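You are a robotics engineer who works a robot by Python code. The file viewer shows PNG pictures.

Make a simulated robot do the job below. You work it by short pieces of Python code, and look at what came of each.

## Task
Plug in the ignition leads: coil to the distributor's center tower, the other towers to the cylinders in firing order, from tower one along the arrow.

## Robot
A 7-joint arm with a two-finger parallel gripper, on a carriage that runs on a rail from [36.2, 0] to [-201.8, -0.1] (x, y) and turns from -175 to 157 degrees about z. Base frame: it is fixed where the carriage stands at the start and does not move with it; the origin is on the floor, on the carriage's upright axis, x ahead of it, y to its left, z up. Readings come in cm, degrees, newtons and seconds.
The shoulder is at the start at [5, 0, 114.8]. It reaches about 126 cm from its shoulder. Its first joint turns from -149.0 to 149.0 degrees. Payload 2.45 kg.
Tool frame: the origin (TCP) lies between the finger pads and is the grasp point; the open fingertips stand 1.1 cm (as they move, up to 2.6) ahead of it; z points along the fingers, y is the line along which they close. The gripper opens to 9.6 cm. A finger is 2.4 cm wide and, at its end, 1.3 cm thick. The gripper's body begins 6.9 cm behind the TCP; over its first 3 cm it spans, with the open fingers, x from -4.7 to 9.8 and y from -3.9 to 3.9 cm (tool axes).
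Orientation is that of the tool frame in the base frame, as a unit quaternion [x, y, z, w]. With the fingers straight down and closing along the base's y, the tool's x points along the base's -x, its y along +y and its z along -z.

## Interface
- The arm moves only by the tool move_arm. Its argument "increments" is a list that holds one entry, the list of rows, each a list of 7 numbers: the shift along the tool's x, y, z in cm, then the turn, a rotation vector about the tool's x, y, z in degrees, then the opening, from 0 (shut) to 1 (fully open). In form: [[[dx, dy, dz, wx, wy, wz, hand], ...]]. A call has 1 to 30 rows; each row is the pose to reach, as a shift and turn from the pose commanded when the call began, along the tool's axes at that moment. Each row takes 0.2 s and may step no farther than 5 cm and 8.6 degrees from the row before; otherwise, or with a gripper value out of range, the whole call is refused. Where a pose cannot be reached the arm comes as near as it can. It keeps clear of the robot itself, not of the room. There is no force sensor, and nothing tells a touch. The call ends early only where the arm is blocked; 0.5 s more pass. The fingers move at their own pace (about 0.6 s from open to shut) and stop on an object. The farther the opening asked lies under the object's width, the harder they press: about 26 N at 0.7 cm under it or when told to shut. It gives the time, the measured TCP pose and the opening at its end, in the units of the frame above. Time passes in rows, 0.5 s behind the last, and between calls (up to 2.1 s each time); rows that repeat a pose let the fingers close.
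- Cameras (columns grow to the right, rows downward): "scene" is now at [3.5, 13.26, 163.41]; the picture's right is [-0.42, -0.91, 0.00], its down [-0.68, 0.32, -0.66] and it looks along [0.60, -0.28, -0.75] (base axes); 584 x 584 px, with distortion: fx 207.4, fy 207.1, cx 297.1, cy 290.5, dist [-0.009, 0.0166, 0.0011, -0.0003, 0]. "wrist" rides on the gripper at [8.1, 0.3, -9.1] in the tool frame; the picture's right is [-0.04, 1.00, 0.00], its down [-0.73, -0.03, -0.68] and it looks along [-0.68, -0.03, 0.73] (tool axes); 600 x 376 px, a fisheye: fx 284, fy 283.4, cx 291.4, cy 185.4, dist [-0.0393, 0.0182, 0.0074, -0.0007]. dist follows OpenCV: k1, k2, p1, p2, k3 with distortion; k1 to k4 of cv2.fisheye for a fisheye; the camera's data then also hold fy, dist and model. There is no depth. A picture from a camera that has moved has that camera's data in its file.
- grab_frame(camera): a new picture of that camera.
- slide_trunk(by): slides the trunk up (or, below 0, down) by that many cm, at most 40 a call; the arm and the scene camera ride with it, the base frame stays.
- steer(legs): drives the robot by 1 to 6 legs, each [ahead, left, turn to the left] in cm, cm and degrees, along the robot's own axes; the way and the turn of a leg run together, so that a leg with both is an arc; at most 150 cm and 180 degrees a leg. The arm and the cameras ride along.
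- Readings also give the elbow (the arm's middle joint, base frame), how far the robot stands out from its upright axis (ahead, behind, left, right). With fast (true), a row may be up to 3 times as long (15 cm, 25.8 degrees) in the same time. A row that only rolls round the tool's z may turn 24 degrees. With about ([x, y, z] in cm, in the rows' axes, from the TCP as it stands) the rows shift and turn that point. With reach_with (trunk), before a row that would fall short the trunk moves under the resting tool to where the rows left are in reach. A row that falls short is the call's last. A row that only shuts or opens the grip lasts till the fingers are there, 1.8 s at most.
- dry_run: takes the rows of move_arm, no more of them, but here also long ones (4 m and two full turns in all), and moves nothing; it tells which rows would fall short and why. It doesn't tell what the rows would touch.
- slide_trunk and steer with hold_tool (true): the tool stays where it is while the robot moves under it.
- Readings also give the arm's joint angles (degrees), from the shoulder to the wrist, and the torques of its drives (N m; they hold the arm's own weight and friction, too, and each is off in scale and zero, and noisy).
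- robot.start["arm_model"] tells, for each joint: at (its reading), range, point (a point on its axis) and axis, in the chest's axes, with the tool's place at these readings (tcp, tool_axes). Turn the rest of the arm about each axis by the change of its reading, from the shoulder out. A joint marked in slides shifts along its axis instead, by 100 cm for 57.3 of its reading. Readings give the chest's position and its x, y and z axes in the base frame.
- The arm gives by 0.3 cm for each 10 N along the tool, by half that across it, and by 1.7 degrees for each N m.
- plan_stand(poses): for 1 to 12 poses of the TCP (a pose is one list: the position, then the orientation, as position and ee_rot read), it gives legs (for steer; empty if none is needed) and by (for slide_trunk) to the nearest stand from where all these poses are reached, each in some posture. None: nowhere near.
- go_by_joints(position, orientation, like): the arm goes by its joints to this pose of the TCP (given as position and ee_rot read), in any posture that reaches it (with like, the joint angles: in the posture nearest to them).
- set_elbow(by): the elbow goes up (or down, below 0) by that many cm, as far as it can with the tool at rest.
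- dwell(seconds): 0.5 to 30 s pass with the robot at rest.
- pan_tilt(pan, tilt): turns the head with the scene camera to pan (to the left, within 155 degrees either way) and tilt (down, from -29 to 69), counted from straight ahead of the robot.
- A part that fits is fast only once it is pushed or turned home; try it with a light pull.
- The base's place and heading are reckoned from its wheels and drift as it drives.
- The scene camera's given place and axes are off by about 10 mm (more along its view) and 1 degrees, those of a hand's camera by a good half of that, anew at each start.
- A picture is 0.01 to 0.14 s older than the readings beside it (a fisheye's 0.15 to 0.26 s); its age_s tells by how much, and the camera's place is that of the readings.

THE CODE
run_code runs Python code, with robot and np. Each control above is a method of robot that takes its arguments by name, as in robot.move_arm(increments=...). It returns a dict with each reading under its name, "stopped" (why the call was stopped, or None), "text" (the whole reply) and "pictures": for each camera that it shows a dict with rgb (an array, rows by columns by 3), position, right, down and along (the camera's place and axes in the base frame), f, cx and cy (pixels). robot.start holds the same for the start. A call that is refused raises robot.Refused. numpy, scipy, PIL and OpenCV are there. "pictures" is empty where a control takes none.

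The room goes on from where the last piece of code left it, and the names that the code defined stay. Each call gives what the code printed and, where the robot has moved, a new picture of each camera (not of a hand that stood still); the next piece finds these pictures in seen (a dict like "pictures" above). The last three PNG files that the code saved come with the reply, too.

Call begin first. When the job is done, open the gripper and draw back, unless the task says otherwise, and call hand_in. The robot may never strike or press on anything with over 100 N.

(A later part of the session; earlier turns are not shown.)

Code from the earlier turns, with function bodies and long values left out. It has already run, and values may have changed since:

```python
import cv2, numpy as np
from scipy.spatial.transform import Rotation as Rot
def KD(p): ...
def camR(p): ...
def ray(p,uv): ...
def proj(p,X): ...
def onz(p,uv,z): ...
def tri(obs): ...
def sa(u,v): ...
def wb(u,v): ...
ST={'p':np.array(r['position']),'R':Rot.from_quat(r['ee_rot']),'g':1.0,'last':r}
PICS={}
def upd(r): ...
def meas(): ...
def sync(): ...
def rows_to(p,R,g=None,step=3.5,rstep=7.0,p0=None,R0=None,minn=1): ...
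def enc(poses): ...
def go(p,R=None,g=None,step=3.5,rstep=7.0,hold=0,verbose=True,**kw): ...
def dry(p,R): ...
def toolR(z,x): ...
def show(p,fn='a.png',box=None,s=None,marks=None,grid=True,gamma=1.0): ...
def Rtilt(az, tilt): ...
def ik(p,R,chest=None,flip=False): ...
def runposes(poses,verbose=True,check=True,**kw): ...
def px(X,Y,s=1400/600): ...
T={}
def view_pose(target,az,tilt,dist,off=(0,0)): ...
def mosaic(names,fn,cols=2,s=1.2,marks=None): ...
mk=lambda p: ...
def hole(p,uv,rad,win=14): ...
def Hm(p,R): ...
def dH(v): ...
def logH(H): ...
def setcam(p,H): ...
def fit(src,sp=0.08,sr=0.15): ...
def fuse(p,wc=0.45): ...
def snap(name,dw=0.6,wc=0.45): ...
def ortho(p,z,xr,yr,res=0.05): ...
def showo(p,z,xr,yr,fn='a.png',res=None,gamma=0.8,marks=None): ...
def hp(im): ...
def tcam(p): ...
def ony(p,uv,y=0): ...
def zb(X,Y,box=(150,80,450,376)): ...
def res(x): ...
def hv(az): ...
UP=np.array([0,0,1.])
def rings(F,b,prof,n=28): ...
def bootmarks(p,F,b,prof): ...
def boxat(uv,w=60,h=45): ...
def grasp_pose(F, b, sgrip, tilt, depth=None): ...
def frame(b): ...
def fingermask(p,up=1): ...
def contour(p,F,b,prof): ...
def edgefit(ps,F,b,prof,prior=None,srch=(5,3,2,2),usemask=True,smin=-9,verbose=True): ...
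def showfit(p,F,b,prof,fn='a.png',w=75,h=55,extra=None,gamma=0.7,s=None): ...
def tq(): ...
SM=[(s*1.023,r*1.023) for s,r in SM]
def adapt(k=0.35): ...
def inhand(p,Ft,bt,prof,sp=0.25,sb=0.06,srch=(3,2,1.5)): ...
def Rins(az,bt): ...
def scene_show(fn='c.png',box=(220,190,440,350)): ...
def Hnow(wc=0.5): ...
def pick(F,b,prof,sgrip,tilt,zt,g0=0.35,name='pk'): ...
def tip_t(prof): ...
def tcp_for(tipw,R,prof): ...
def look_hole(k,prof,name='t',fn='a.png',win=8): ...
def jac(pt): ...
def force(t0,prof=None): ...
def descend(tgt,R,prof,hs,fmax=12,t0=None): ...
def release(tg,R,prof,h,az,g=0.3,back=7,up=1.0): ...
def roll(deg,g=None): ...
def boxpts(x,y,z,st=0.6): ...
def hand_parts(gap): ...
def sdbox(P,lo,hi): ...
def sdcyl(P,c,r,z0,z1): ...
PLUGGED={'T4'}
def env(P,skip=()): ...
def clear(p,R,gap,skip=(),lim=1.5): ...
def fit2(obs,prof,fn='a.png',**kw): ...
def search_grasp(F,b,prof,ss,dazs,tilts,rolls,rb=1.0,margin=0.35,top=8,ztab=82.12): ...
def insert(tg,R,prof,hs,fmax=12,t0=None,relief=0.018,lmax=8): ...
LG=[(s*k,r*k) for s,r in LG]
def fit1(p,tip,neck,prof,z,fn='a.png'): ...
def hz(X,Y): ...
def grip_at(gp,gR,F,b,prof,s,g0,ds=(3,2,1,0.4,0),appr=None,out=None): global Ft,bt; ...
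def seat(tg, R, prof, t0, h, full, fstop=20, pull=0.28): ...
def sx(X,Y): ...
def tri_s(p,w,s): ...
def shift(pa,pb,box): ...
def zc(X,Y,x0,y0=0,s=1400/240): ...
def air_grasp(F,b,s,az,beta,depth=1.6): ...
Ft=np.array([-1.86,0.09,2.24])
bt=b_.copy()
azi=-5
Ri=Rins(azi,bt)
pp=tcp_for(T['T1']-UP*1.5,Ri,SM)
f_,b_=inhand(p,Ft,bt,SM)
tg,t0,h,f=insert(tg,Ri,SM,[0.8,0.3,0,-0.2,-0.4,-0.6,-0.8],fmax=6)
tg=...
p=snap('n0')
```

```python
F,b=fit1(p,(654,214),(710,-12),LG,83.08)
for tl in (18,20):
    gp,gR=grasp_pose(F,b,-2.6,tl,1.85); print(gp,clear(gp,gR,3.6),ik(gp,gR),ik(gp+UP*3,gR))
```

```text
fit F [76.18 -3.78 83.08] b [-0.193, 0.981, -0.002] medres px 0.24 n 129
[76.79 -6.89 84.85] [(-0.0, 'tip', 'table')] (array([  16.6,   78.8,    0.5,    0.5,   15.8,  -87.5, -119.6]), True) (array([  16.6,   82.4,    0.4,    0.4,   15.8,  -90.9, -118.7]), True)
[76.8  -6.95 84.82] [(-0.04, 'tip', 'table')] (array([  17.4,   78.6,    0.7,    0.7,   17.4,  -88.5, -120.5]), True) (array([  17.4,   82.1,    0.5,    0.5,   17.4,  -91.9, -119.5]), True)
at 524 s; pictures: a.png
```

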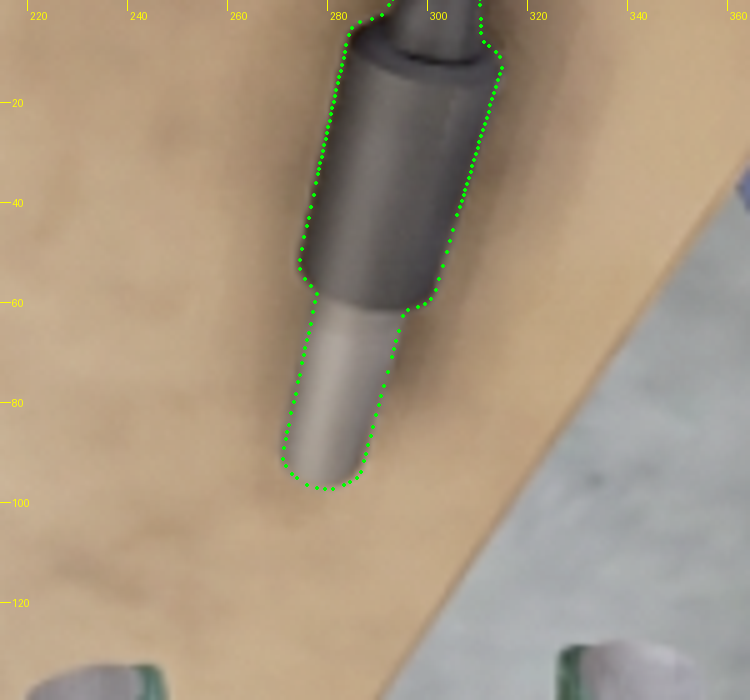

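```python
gp,gR=grasp_pose(F,b,-2.6,18,1.85)
go(gp+UP*3.5,gR,step=2)
p=snap('t'); F,b=edgefit([p],F,b,LG,prior=lambda f,b:np.r_[(f[2]-83.08)/0.05,b[2]/0.01]); showfit(p,F,b,LG,'a.png',s=5,h=70)
Ft,bt=pick(F,b,LG,-2.6,18,84.9,g0=0.38)
go(ST['p']+[3,0,5],step=2)
p=snap('t'); f_,b_=inhand(p,Ft,bt,LG); showfit(tcam(p),f_,b_,LG,'b.png',s=5,h=70)
```

```text
t 525.3 pos [76.74 -6.8  88.24] err [-0.05  0.09 -0.11] rerr [-0.1   0.05 -0.02] gap 3.66 J [16.4, 82.9, 0.4, 0.4, 15.8, -91.2, -118.3]
fit F [76.06 -3.71 83.09] b [-0.184, 0.983, -0.007] medres px 0.3 n 138
t 528.0 pos [76.58 -6.8  84.85] err [-0.06  0.03 -0.05] rerr [-0.07  0.24  0.05] gap 3.66 J [16.2, 78.8, 0.5, 0.5, 15.6, -87.2, -118.9]
[-0.37 15.97 -7.74 -5.21  0.65 -0.16 -0.04] [-1.19 15.71 -7.71 -5.53  0.5  -0.13 -0.1 ]
fit F [76.03 -3.75 83.1 ] b [-0.181, 0.983, -0.004] medres px 0.24 n 136
t 529.9 pos [76.59 -6.81 84.89] err [-0.05  0.02 -0.01] rerr [0.   0.32 0.06] gap 2.03 J [16.3, 78.8, 0.5, 0.5, 15.6, -87.3, -118.9]
before closing [-2.46  0.01  2.62] [-0.952, -0.004, 0.306]
t 531.1 pos [79.73 -6.74 89.82] err [ 0.09  0.09 -0.08] rerr [-0.07  0.24  0.05] gap 2.03 J [15.2, 85.0, 1.1, 1.1, 15.7, -93.0, -116.2]
in hand F [-2.4   0.06  2.66] b [-0.95, -0.008, 0.311] beta -71.9 tip [-6.27  0.03  3.92]
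at 532 s; pictures: scene, wrist, a.png, b.png
```

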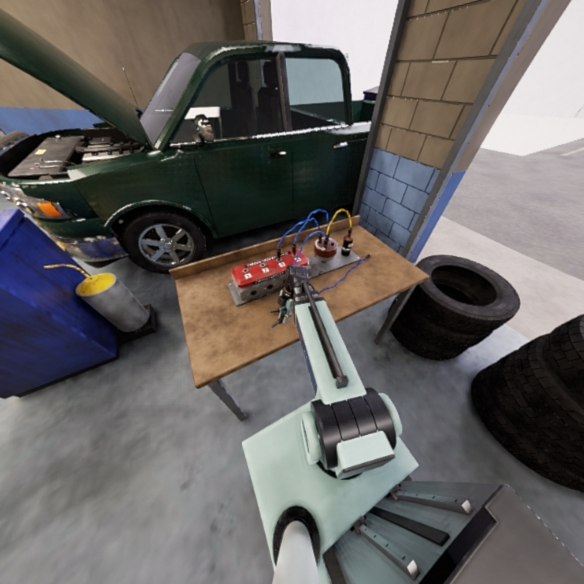

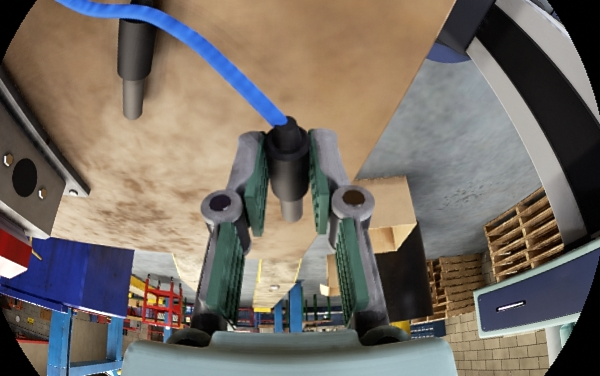

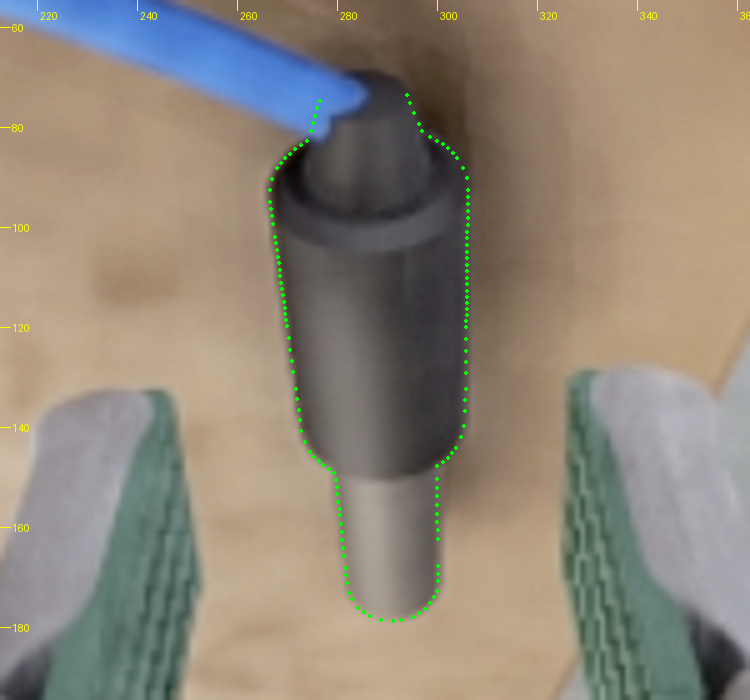

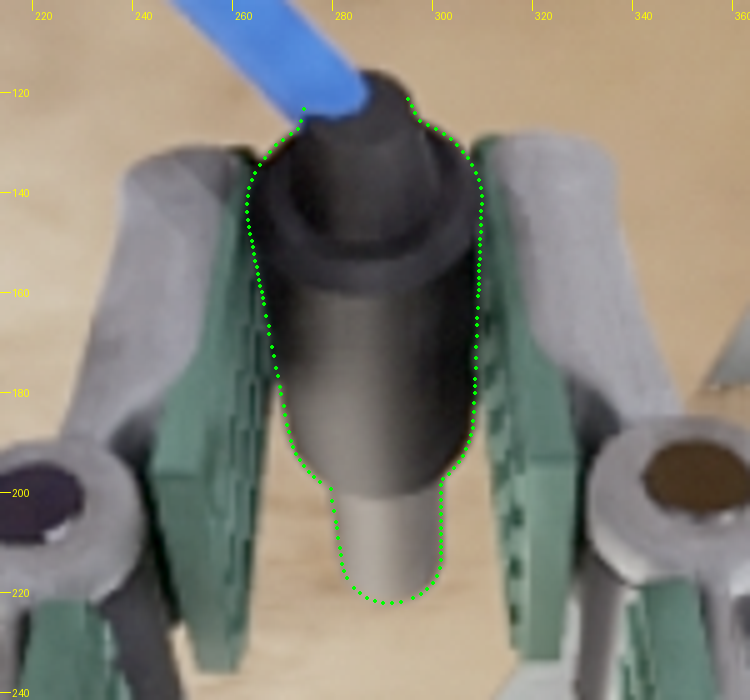

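```python
Ft,bt=f_,b_
go([88,0,98],Rtilt(-75,15),step=2,rstep=5)
azi=-70; Ri=Rins(azi,bt)
for a in (-90,-70,-50):
    R=Rins(a,bt); pp=tcp_for(T['C1']-UP*4.1,R,LG); print(a,clear(pp,R,2.1),ik(pp,R),ik(pp+UP*6,R)[1])
go([98,4,107],Ri,step=2,rstep=5)
p=snap('t',1); f_,b_=inhand(p,Ft,bt,LG); scene_show('a.png',box=(200,170,420,330))
go(tcp_for(T['C1']+UP*3.5,Ri,LG),Ri,step=1.5)
p=look_hole('C1',LG,'h0','b.png'); scene_show(box=(200,170,420,330))
```

```text
t 533.6 pos [88.02  0.09 97.9 ] err [ 0.02  0.09 -0.1 ] rerr [ 0.01 -0.08 -0.07] gap 2.03 J [-6.0, 94.3, 2.3, 2.3, -14.8, -91.7, -99.9]
-90 [(1.11, 'tip', 'C1')] (array([ -16.4,   83.3,    9.8,    9.8,  -69.5, -103.4,  -78.6]), True) True
-70 [(1.11, 'tip', 'C1')] (array([-17.1,  82.5,   7.6,   7.6, -72.3, -85.1, -84.2]), True) True
-50 [(1.11, 'tip', 'C1'), (1.27, 'body', 'engine')] (array([-15.6,  81.7,   5.5,   5.5, -73.8, -64.5, -89.8]), True) True
t 536.7 pos [ 97.99   4.24 106.99] err [-0.01  0.24 -0.01] rerr [-0.47 -0.05 -0.04] gap 2.03 J [-22.2, 88.9, 4.8, 4.8, -72.1, -91.9, -88.8]
in hand F [-2.42  0.07  2.71] b [-0.953, -0.006, 0.302] beta -72.4 tip [-6.3   0.05  3.94]
t 539.9 pos [108.65   2.09 105.98] err [-0.11  0.26 -0.2 ] rerr [-0.42  0.03 -0.08] gap 2.03 J [-17.4, 88.3, 7.5, 7.5, -72.2, -87.2, -89.7]
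   C1 [295.03 229.19] offset [-0.18  0.    0.  ] r 0.66
tip - socket [-0.08  0.19  3.29]
at 541 s; pictures: scene, wrist, a.png, b.png, c.png
```

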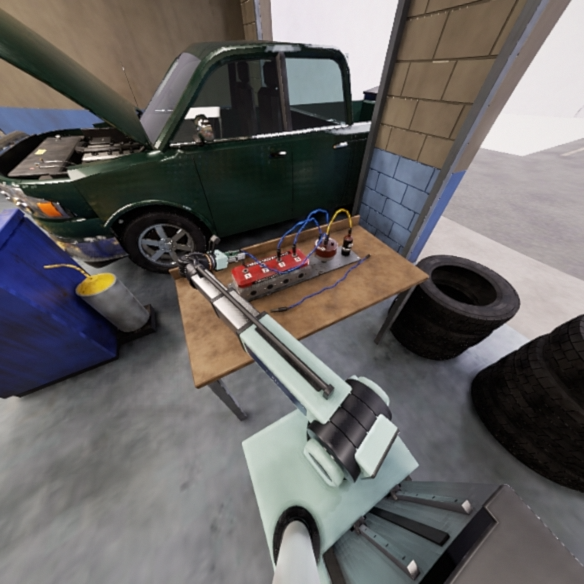

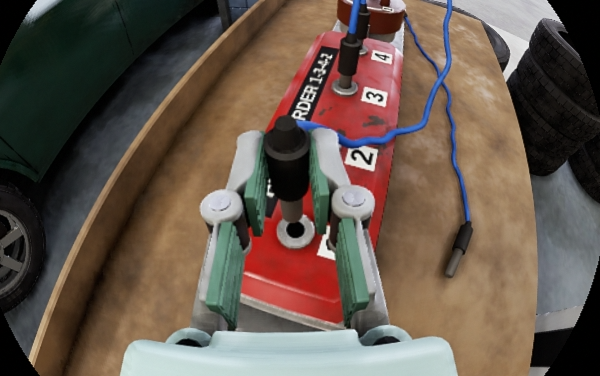

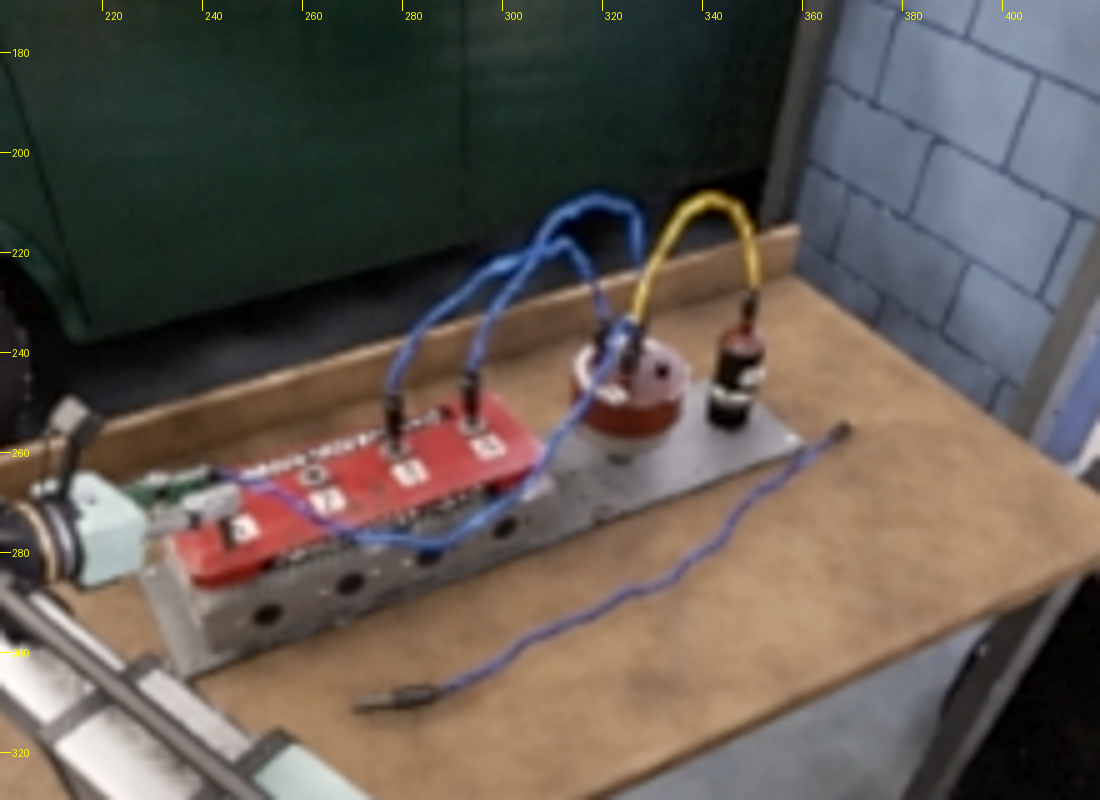

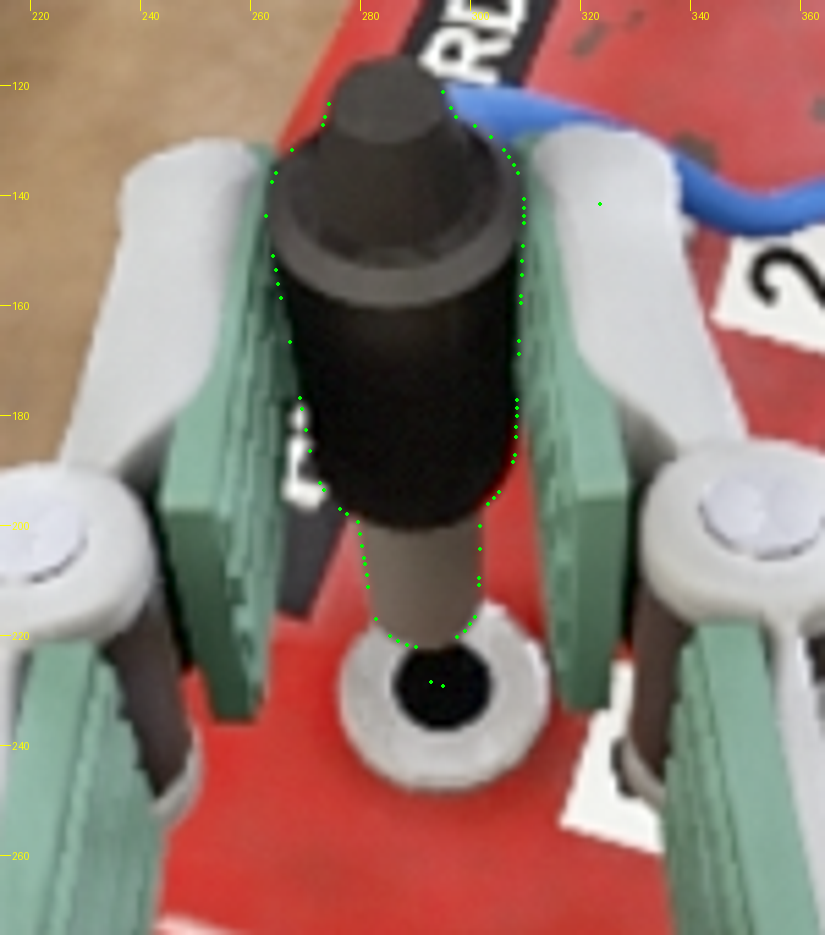

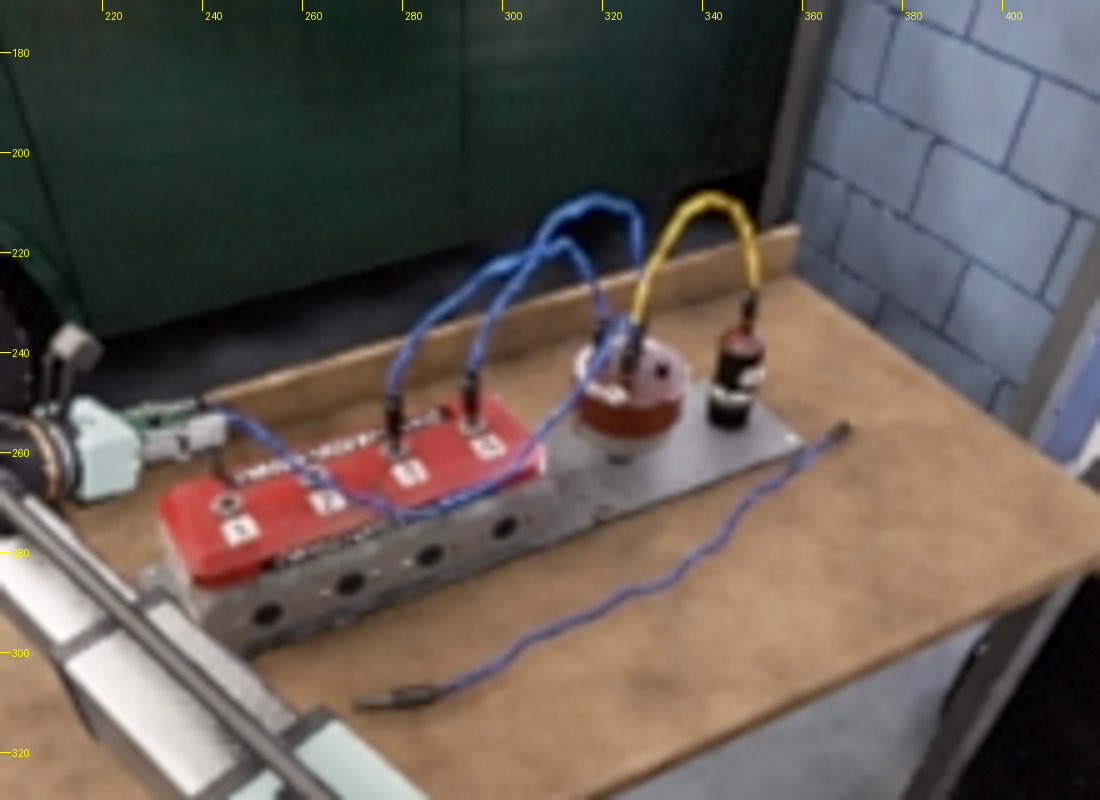

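```python
ST['p']=ST['p']+[-0.06,0.22,-0.13]; ST['R']=Rot.from_rotvec(np.radians([-0.4,0,-0.06]))*ST['R']
Ft,bt=(Ft+f_)/2,(bt+b_)/2; Ri=Rins(azi,bt)
tg=T['C1']+[-0.16,0,0]
go(tcp_for(tg+UP*3.5,Ri,LG),Ri); p=look_hole('C1',LG,'h0',None)
tw=p['H'][:3,:3]@tip_t(LG)+p['H'][:3,3]
if 'C1' in p['holes']: tg[:2]+=0.7*(p['holes']['C1'][1]-tw)[:2]
print(tg-T['C1'])
go(tcp_for(tg+UP*1.0,Ri,LG),Ri,step=1)
tg,t0,h,f=insert(tg,Ri,LG,[0.5,0.25,0,-0.2,-0.4,-0.7,-1.1,-1.5,-1.9,-2.3,-2.7,-3.0],fmax=7); print(tg-T['C1'])
p=look_hole('C1',LG,'h2','a.png')
```

```text
t 541.3 pos [108.58   1.78 106.17] err [-0.01 -0.08 -0.02] rerr [ 0.4 -0.1 -0.2] gap 2.03 J [-17.2, 88.5, 7.4, 7.4, -71.9, -86.9, -89.6]
   C1 [293.45 231.22] offset [-0.13 -0.09  0.  ] r 0.67
tip - socket [-0.15 -0.05  3.49]
[-0.15 -0.03  0.  ]
t 543.2 pos [108.8    1.57 103.66] err [ 0.2  -0.26 -0.03] rerr [ 0.29 -0.14 -0.09] gap 2.03 J [-17.1, 86.5, 7.5, 7.5, -72.0, -86.2, -87.8]
h  0.50 tip [ 0.09 -0.15  0.46] F [0. 0. 0.] rerr [ 0.3 -0.1 -0.1]
h  0.25 tip [ 0.14 -0.07  0.21] F [-0.  -0.2 -0.8] rerr [ 0.3 -0.1 -0.1]
h  0.00 tip [0.2  0.04 0.08] F [-0.4  1.3 -0.3] rerr [ 0.3 -0.1 -0.1]
h -0.20 tip [ 0.05 -0.05 -0.12] F [ 0.1  0.3 -0.4] rerr [ 0.3 -0.  -0.2]
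h -0.40 tip [ 0.   -0.12 -0.21] F [-0.7  0.3  1.1] rerr [ 0.3 -0.  -0.2]
h -0.70 tip [-0.03 -0.06 -0.72] F [ 0.4  0.  -0.4] rerr [ 0.3  0.  -0.1]
h -1.10 tip [ 0.06 -0.03 -1.12] F [ 0.1 -0.3 -0.5] rerr [ 0.2 -0.1 -0.1]
h -1.50 tip [ 0.02 -0.07 -1.31] F [-0.2 -0.   0.3] rerr [ 0.2 -0.1 -0.1]
h -1.90 tip [ 0.07 -0.02 -1.69] F [ 0.5 -0.3  3.8] rerr [ 0.  -0.2 -0.2]
h -2.30 tip [ 0.02 -0.12 -2.06] F [0.6 0.1 3.8] rerr [ 0.  -0.1 -0.2]
h -2.70 tip [ 0.04 -0.12 -2.39] F [ 1.4 -0.2  7.5] rerr [-0.  -0.3 -0.1]
[-0.15 -0.03  0.  ]
   C2 [326.92  99.53] offset [-0.03 -0.04  0.  ] r 0.5
tip - socket [-0.1  -0.1  -2.37]
at 550 s; pictures: scene, wrist, a.png
```

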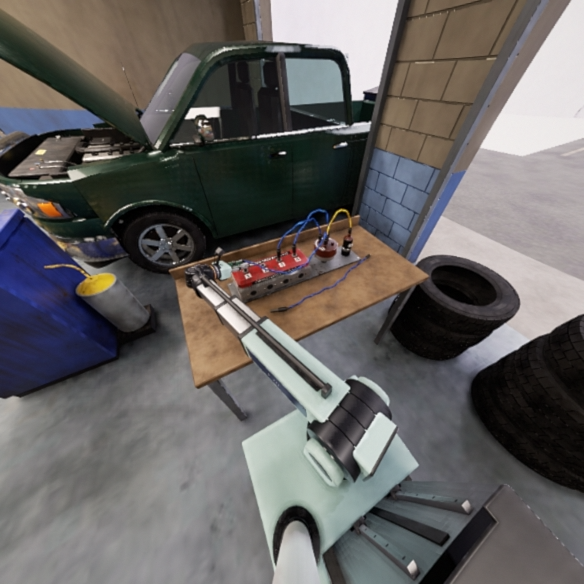

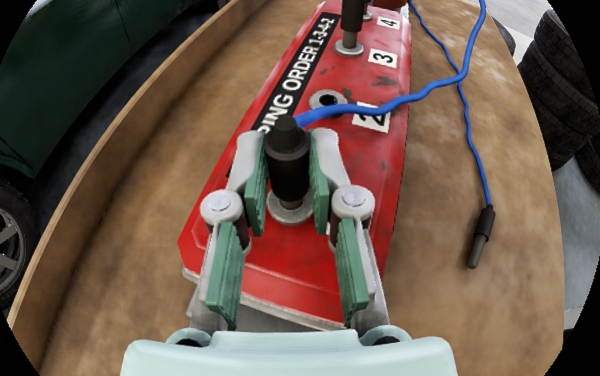

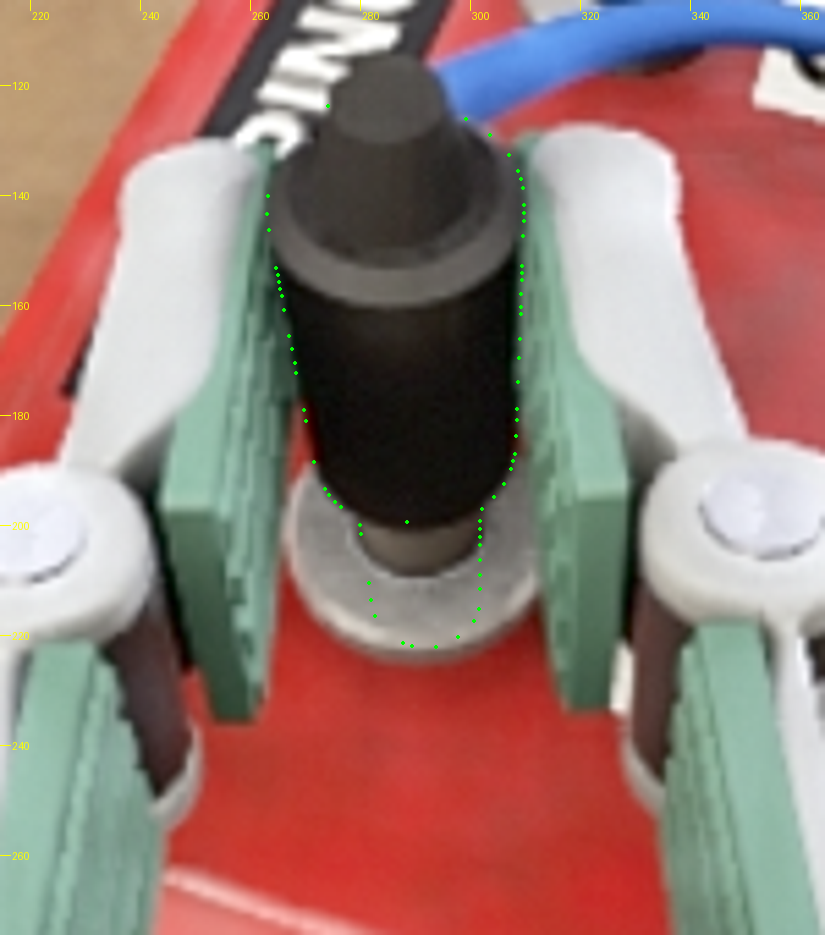

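```python
tg,t0,h,f=insert(tg,Ri,LG,np.arange(-2.9,-5.7,-0.2),fmax=25,t0=t0,relief=0.012)
p=look_hole('C1',LG,'h2','a.png')
```

```text
h -2.90 tip [-0.13 -0.1  -2.38] F [ 2.3 -0.5 10.8] rerr [-0.2 -0.6 -0. ]
h -3.10 tip [ 0.11 -0.21 -2.54] F [ 1.3  0.6 14.5] rerr [-0.4 -0.7  0.2]
h -3.30 tip [-0.05 -0.14 -2.8 ] F [ 0.5  1.3 11.6] rerr [-0.2 -0.4  0.1]
h -3.50 tip [ 0.08 -0.   -2.92] F [ 0.7  0.4 11.1] rerr [-0.2 -0.4  0.1]
h -3.70 tip [-0.07  0.02 -3.31] F [ 0.6  0.  10.8] rerr [-0.2 -0.4  0.1]
h -3.90 tip [ 0.08 -0.13 -3.26] F [ 2.2  0.4 11. ] rerr [-0.3 -0.6 -0.1]
h -4.10 tip [-0.03 -0.13 -3.63] F [ 1.5  0.1 11. ] rerr [-0.2 -0.5 -0.1]
h -4.30 tip [ 0.05 -0.01 -3.78] F [ 1.3  0.3 11.3] rerr [-0.3 -0.4 -0. ]
h -4.50 tip [-0.03 -0.13 -4.06] F [ 0.9  1.2 11. ] rerr [-0.3 -0.4 -0. ]
h -4.70 tip [-0.12 -0.1  -4.07] F [ 1.   1.5 14.6] rerr [-0.4 -0.5 -0.1]
h -4.90 tip [-0.15 -0.11 -4.07] F [ 2.2  0.6 18.8] rerr [-0.4 -0.5 -0.1]
!! far from commanded [-0.23 -0.05  0.99]
h -5.10 tip [-0.14 -0.13 -4.08] F [ 2.1 -0.3 23. ] rerr [-0.7 -0.7 -0. ]
!! far from commanded [-0.26 -0.03  1.18]
h -5.30 tip [-0.16 -0.15 -4.08] F [ 2.7 -0.5 27.6] rerr [-0.9 -0.8 -0. ]
   C2 [328.73  84.71] offset [-0.18 -0.02  0.  ] r 0.51
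tip - socket [-0.15 -0.16 -4.09]
at 558 s; pictures: scene, wrist, a.png
```

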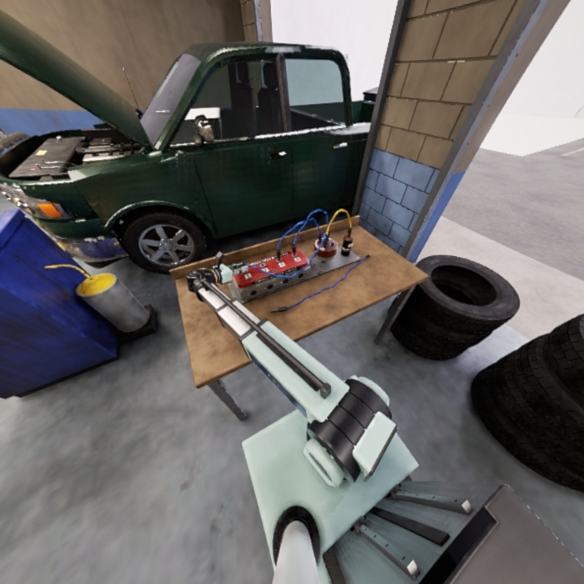

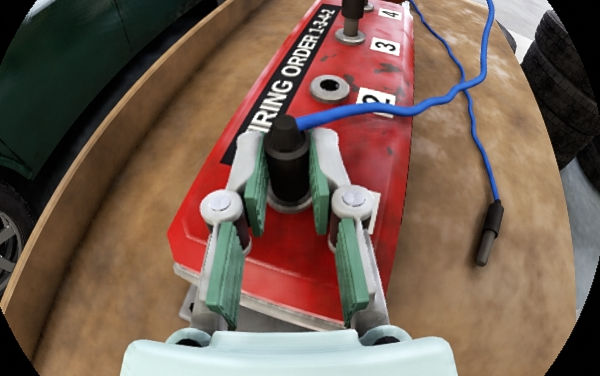

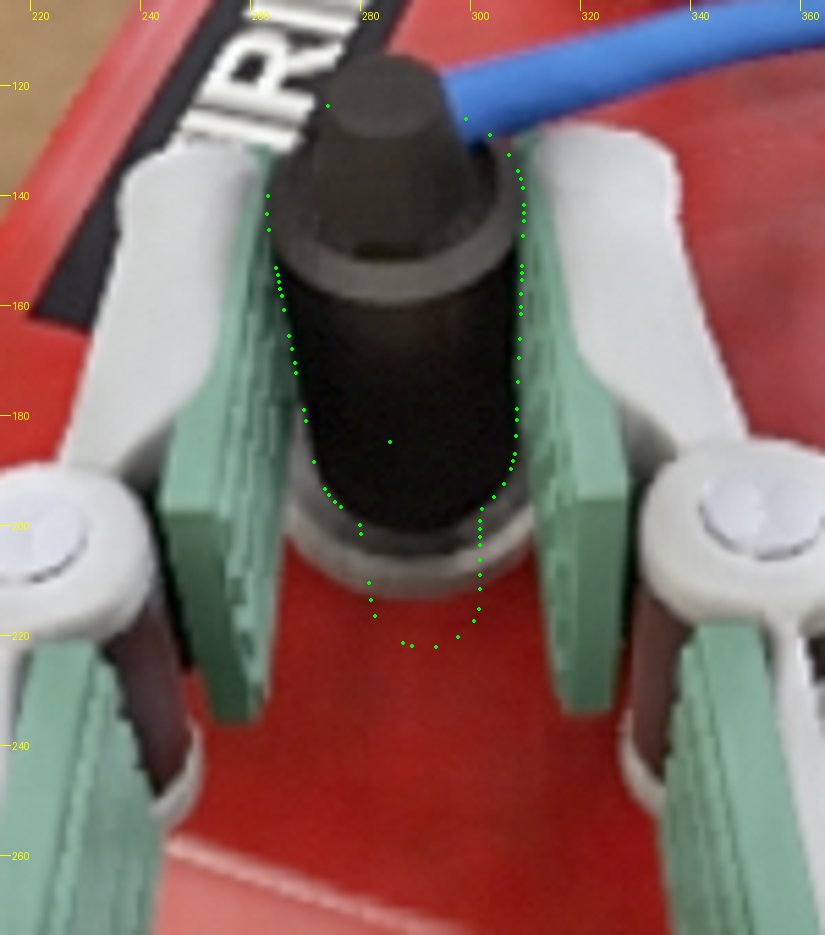

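```python
insert(tg,Ri,LG,[-4.5,-4.1,-3.95,-3.8],fmax=25,t0=t0,relief=0)
insert(tg,Ri,LG,[-4.3,-4.9],fmax=25,t0=t0,relief=0)
release(tg,Ri,LG,-4.08,azi,g=0.36,back=9,up=5); PLUGGED.add('C1')
go([100,10,116],Rtilt(-60,50),g=0.9)
go([100,-6,116],Rtilt(-40,48))
p=snap('q0'); show(p,'a.png')
go([98,-24,118],Rtilt(-50,45))
p=snap('q1'); show(p,'b.png')
```

```text
h -4.50 tip [-0.2  -0.14 -4.09] F [ 0.2  0.4 10.9] rerr [-0.7 -0.6 -0.1]
h -4.10 tip [-0.21 -0.1  -4.08] F [-0.8 -0.5  2. ] rerr [-0.3 -0.3 -0.2]
h -3.95 tip [-0.22 -0.1  -4.07] F [-1.3 -2.4 -3.3] rerr [ 0.1 -0.   0.1]
h -3.80 tip [-0.01 -0.06 -4.05] F [-1.9 -1.6 -6.1] rerr [0.4 0.2 0.2]
h -4.30 tip [-0.02 -0.05 -4.05] F [ 0.  -2.1  3.2] rerr [0.4 0.1 0.1]
h -4.90 tip [-0.1  -0.17 -3.96] F [ 0.6 -0.4 19.3] rerr [-0.4 -0.4  0.2]
t 565.7 pos [105.65  10.11 103.61] err [-0.03 -0.2   0.  ] rerr [0.22 0.27 0.2 ] gap 3.45 J [-24.3, 86.5, 7.5, 7.5, -71.6, -92.9, -85.9]
t 567.3 pos [ 99.96   9.96 116.07] err [-0.04 -0.04  0.07] rerr [0.37 0.09 0.03] gap 8.62 J [-22.4, 103.5, 5.5, 5.5, -49.1, -92.9, -105.1]
t 569.0 pos [ 99.98  -6.19 116.09] err [-0.02 -0.19  0.09] rerr [ 0.2  -0.02  0.15] gap 8.62 J [-4.3, 106.1, 3.2, 3.2, -32.9, -70.8, -135.0]
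t 571.5 pos [ 97.92 -24.17 118.06] err [-0.08 -0.17  0.06] rerr [0.2  0.04 0.13] gap 8.62 J [12.6, 108.1, 3.9, 3.9, -26.7, -71.8, -142.7]
at 572 s; pictures: scene, wrist, a.png, b.png
```

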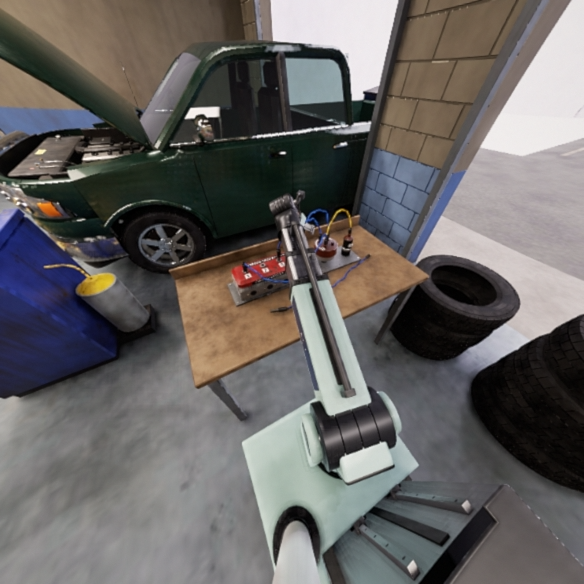

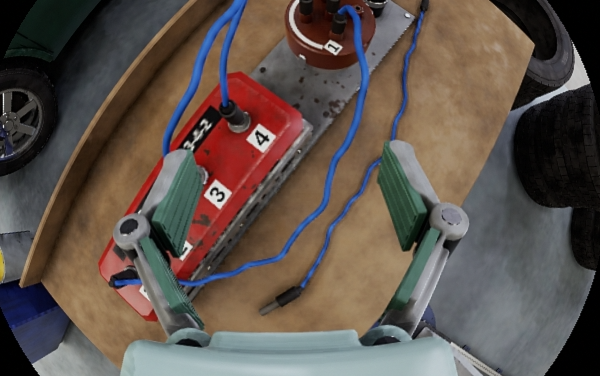

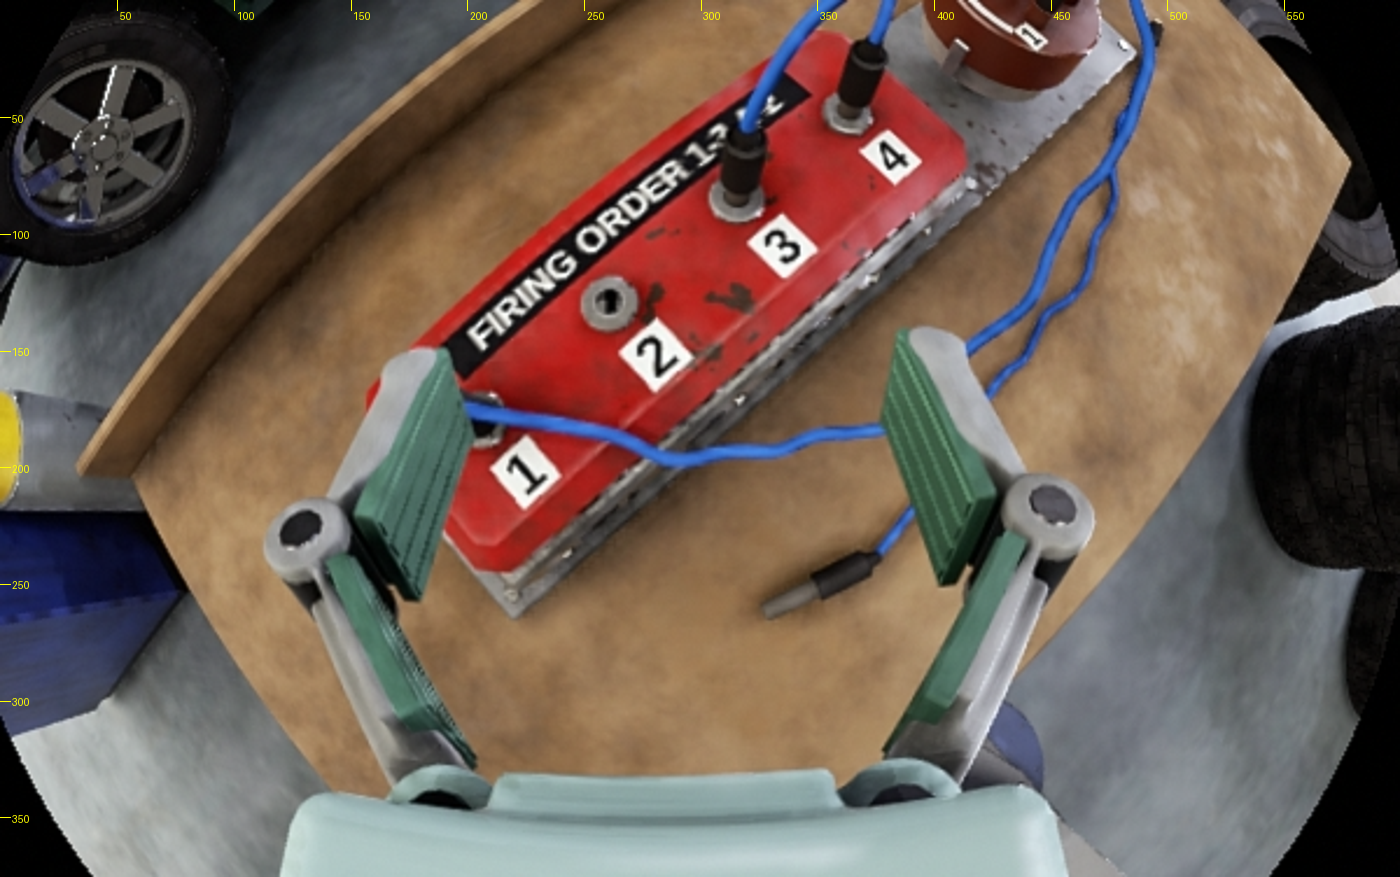

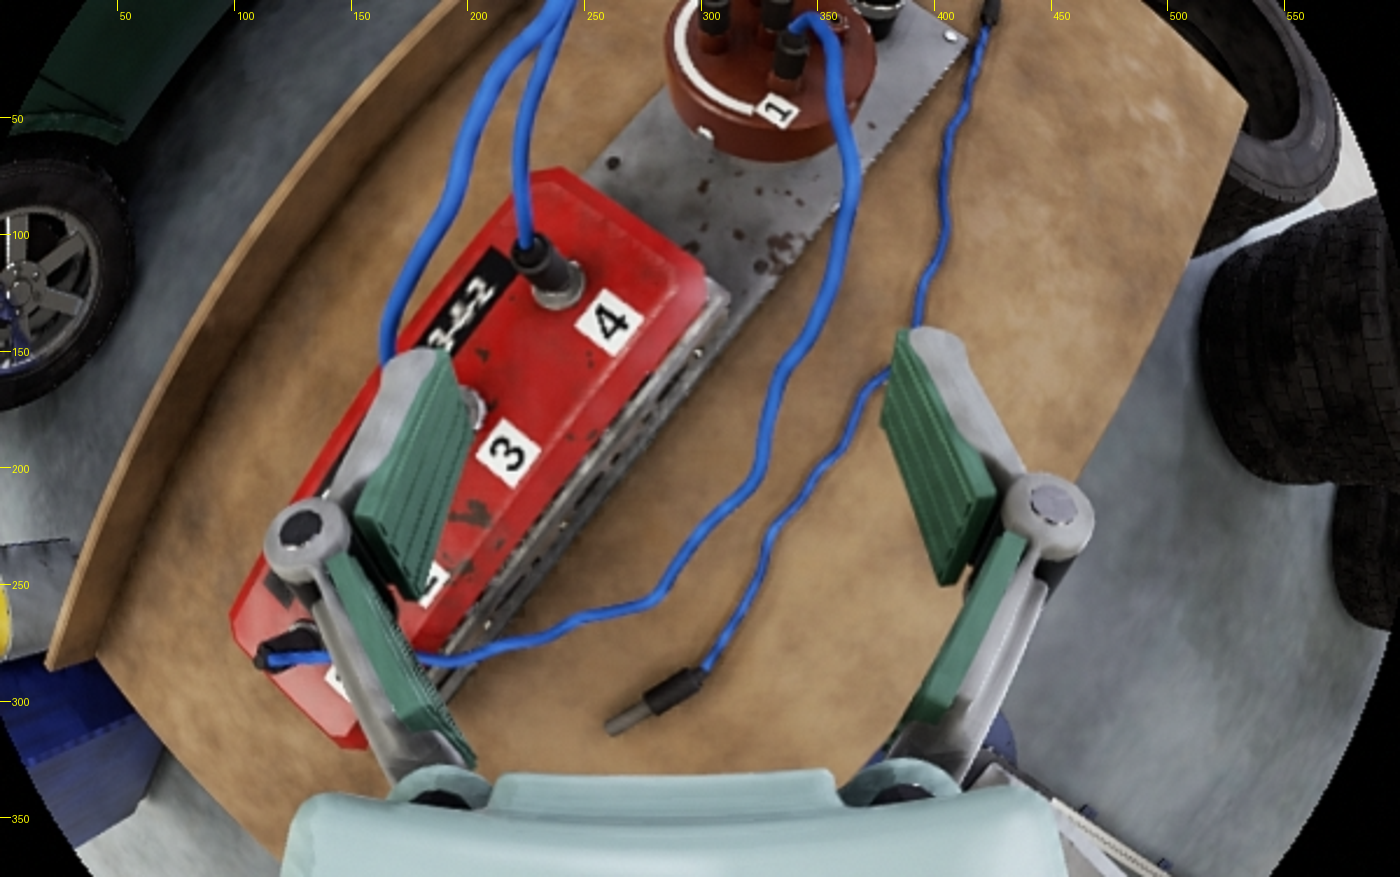

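```python
import inspect
p=scene_show('c.png',box=(200,170,460,370))
show(PICS['q0'],'a.png'); show(PICS['q1'],'b.png')
```

```text
at 572 s; pictures: c.png, a.png, b.png
```

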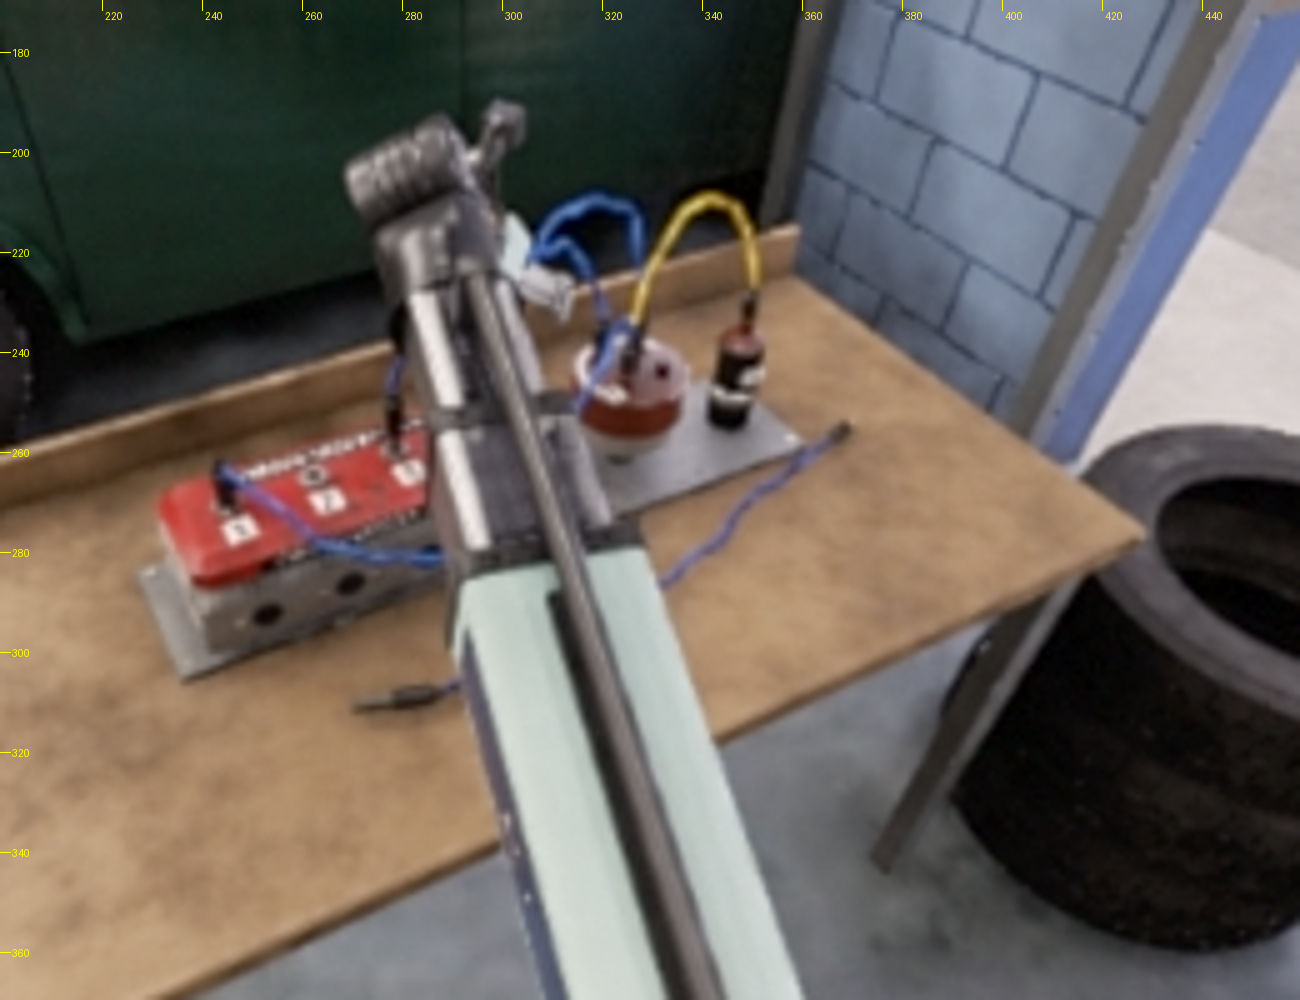

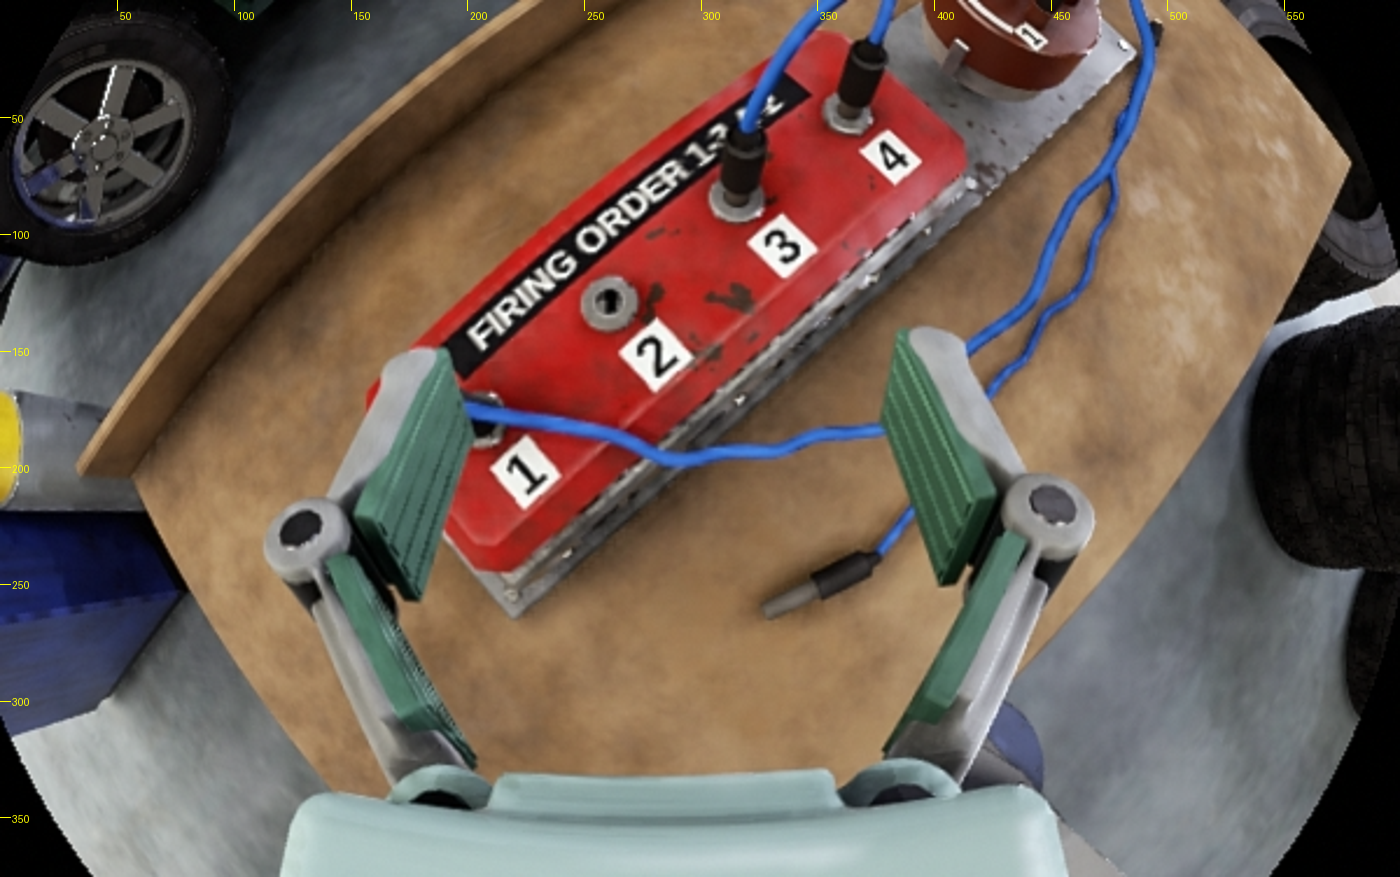

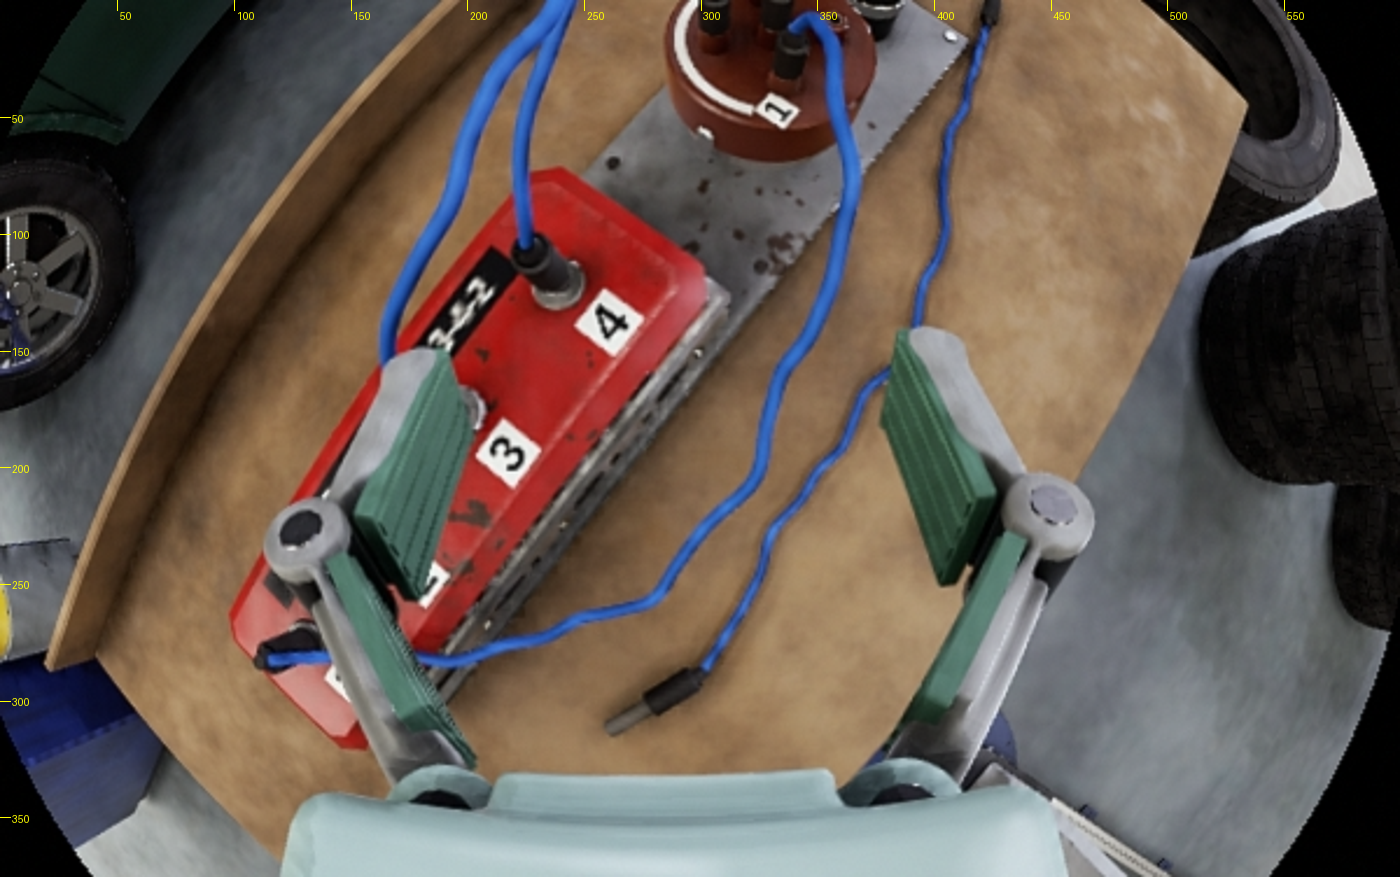

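```python
def dens(P,n=8):
    P=np.array(P,float); t=np.linspace(0,len(P)-1,(len(P)-1)*n+1); return np.c_[np.interp(t,range(len(P)),P[:,0]),np.interp(t,range(len(P)),P[:,1])]
A0=[(470,410),(540,420),(610,433),(660,455),(690,460),(770,452),(820,435),(880,430),(935,390),(970,345),(1030,300),(1050,250),(1075,200),(1110,165),(1130,120),(1148,60),(1138,5)]
A1=[(265,660),(330,657),(420,658),(460,660),(540,638),(590,617),(655,598),(700,535),(755,480),(770,420),(785,370),(820,320),(845,240),(852,180),(835,100),(830,40),(810,18)]
D0=dens(A0,6)
for a in A1:
    res=[]
    for d in D0:
        X,e=tri([(PICS['q0'],px(*d)),(PICS['q1'],px(*a))]); res.append((np.max(np.abs(e)),X,d))
    e=np.array([r[0] for r in res]); idx=[i for i in range(len(e)) if e[i]<0.5 and e[i]<=e[max(i-1,0)] and e[i]<=e[min(i+1,len(e)-1)]]
    print(a,[(res[i][1].round(1).tolist(),round(res[i][0],2)) for i in idx])
print(PICS['q0']['position'],PICS['q1']['position'])
```

```text
(265, 660) []
(330, 657) [([106.7, -2.2, 98.0], np.float64(0.4))]
(420, 658) [([102.7, -5.1, 95.6], np.float64(0.2))]
(460, 660) [([100.8, -6.2, 94.6], np.float64(0.2)), ([98.5, -18.1, 118.2], np.float64(0.1))]
(540, 638) [([98.0, -10.0, 93.0], np.float64(0.3)), ([97.6, -18.0, 113.9], np.float64(0.1))]
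(590, 617) [([96.5, -13.1, 93.2], np.float64(0.2)), ([96.9, -18.5, 111.2], np.float64(0.3))]
(655, 598) [([94.8, -17.4, 98.1], np.float64(0.4))]
(700, 535) [([93.3, -19.2, 76.2], np.float64(0.0)), ([94.6, -20.9, 94.8], np.float64(0.2)), ([94.8, -21.0, 95.8], np.float64(0.2)), ([95.2, -21.5, 101.3], np.float64(0.0))]
(755, 480) [([90.3, -26.2, 49.1], np.float64(0.3)), ([93.1, -25.3, 83.3], np.float64(0.2)), ([93.4, -25.3, 85.1], np.float64(0.2)), ([94.5, -24.9, 98.2], np.float64(0.0))]
(770, 420) [([86.0, -49.4, -95.8], np.float64(0.0)), ([95.8, -27.5, 99.9], np.float64(0.2))]
(785, 370) [([96.6, -29.5, 101.2], np.float64(0.1)), ([96.7, -29.3, 102.1], np.float64(0.1))]
(820, 320) [([96.8, -31.7, 103.5], np.float64(0.1))]
(845, 240) [([98.0, -34.6, 105.1], np.float64(0.3))]
(852, 180) []
(835, 100) []
(830, 40) []
(810, 18) []
[ 98.8   -5.86 127.96] [ 97.25 -24.12 129.98]
at 572 s; pictures: none, as the robot has not moved
```

```python
R=Rtilt(-35,78); print(ik([86,-12,112],R))
go([86,-12,118],Rtilt(-40,62),g=0.9,verbose=False); go([86,-12,112],R)
p=snap('q2'); show(p,'a.png'); print(p['position'])
```

```text
(array([  -0.3,   92.8,   -2.9,   -2.9,  -66.4,  -38.1, -110.6]), False)
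Traceback (most recent call last):
  File "code96", line 2, in <module>
    go([86,-12,118],Rtilt(-40,62),g=0.9,verbose=False); go([86,-12,112],R)
    ~~^^^^^^^^^^^^^^^^^^^^^^^^^^^^^^^^^^^^^^^^^^^^^^^^
  File "code4", line 34, in go
    return runposes(ps,verbose,**kw)
  File "code8", line 9, in runposes
    if not ok: raise RuntimeError(f'unreachable {p} {J}')
               ^^^^^^^^^^^^^^^^^^^^^^^^^^^^^^^^^^^^^^^^^^
RuntimeError: unreachable [ 88.4 -14.4 118. ] [   2.8  109.2   -0.5   -0.5  -37.2  -63.  -137.8]
at 572 s; pictures: none, as the robot has not moved
```

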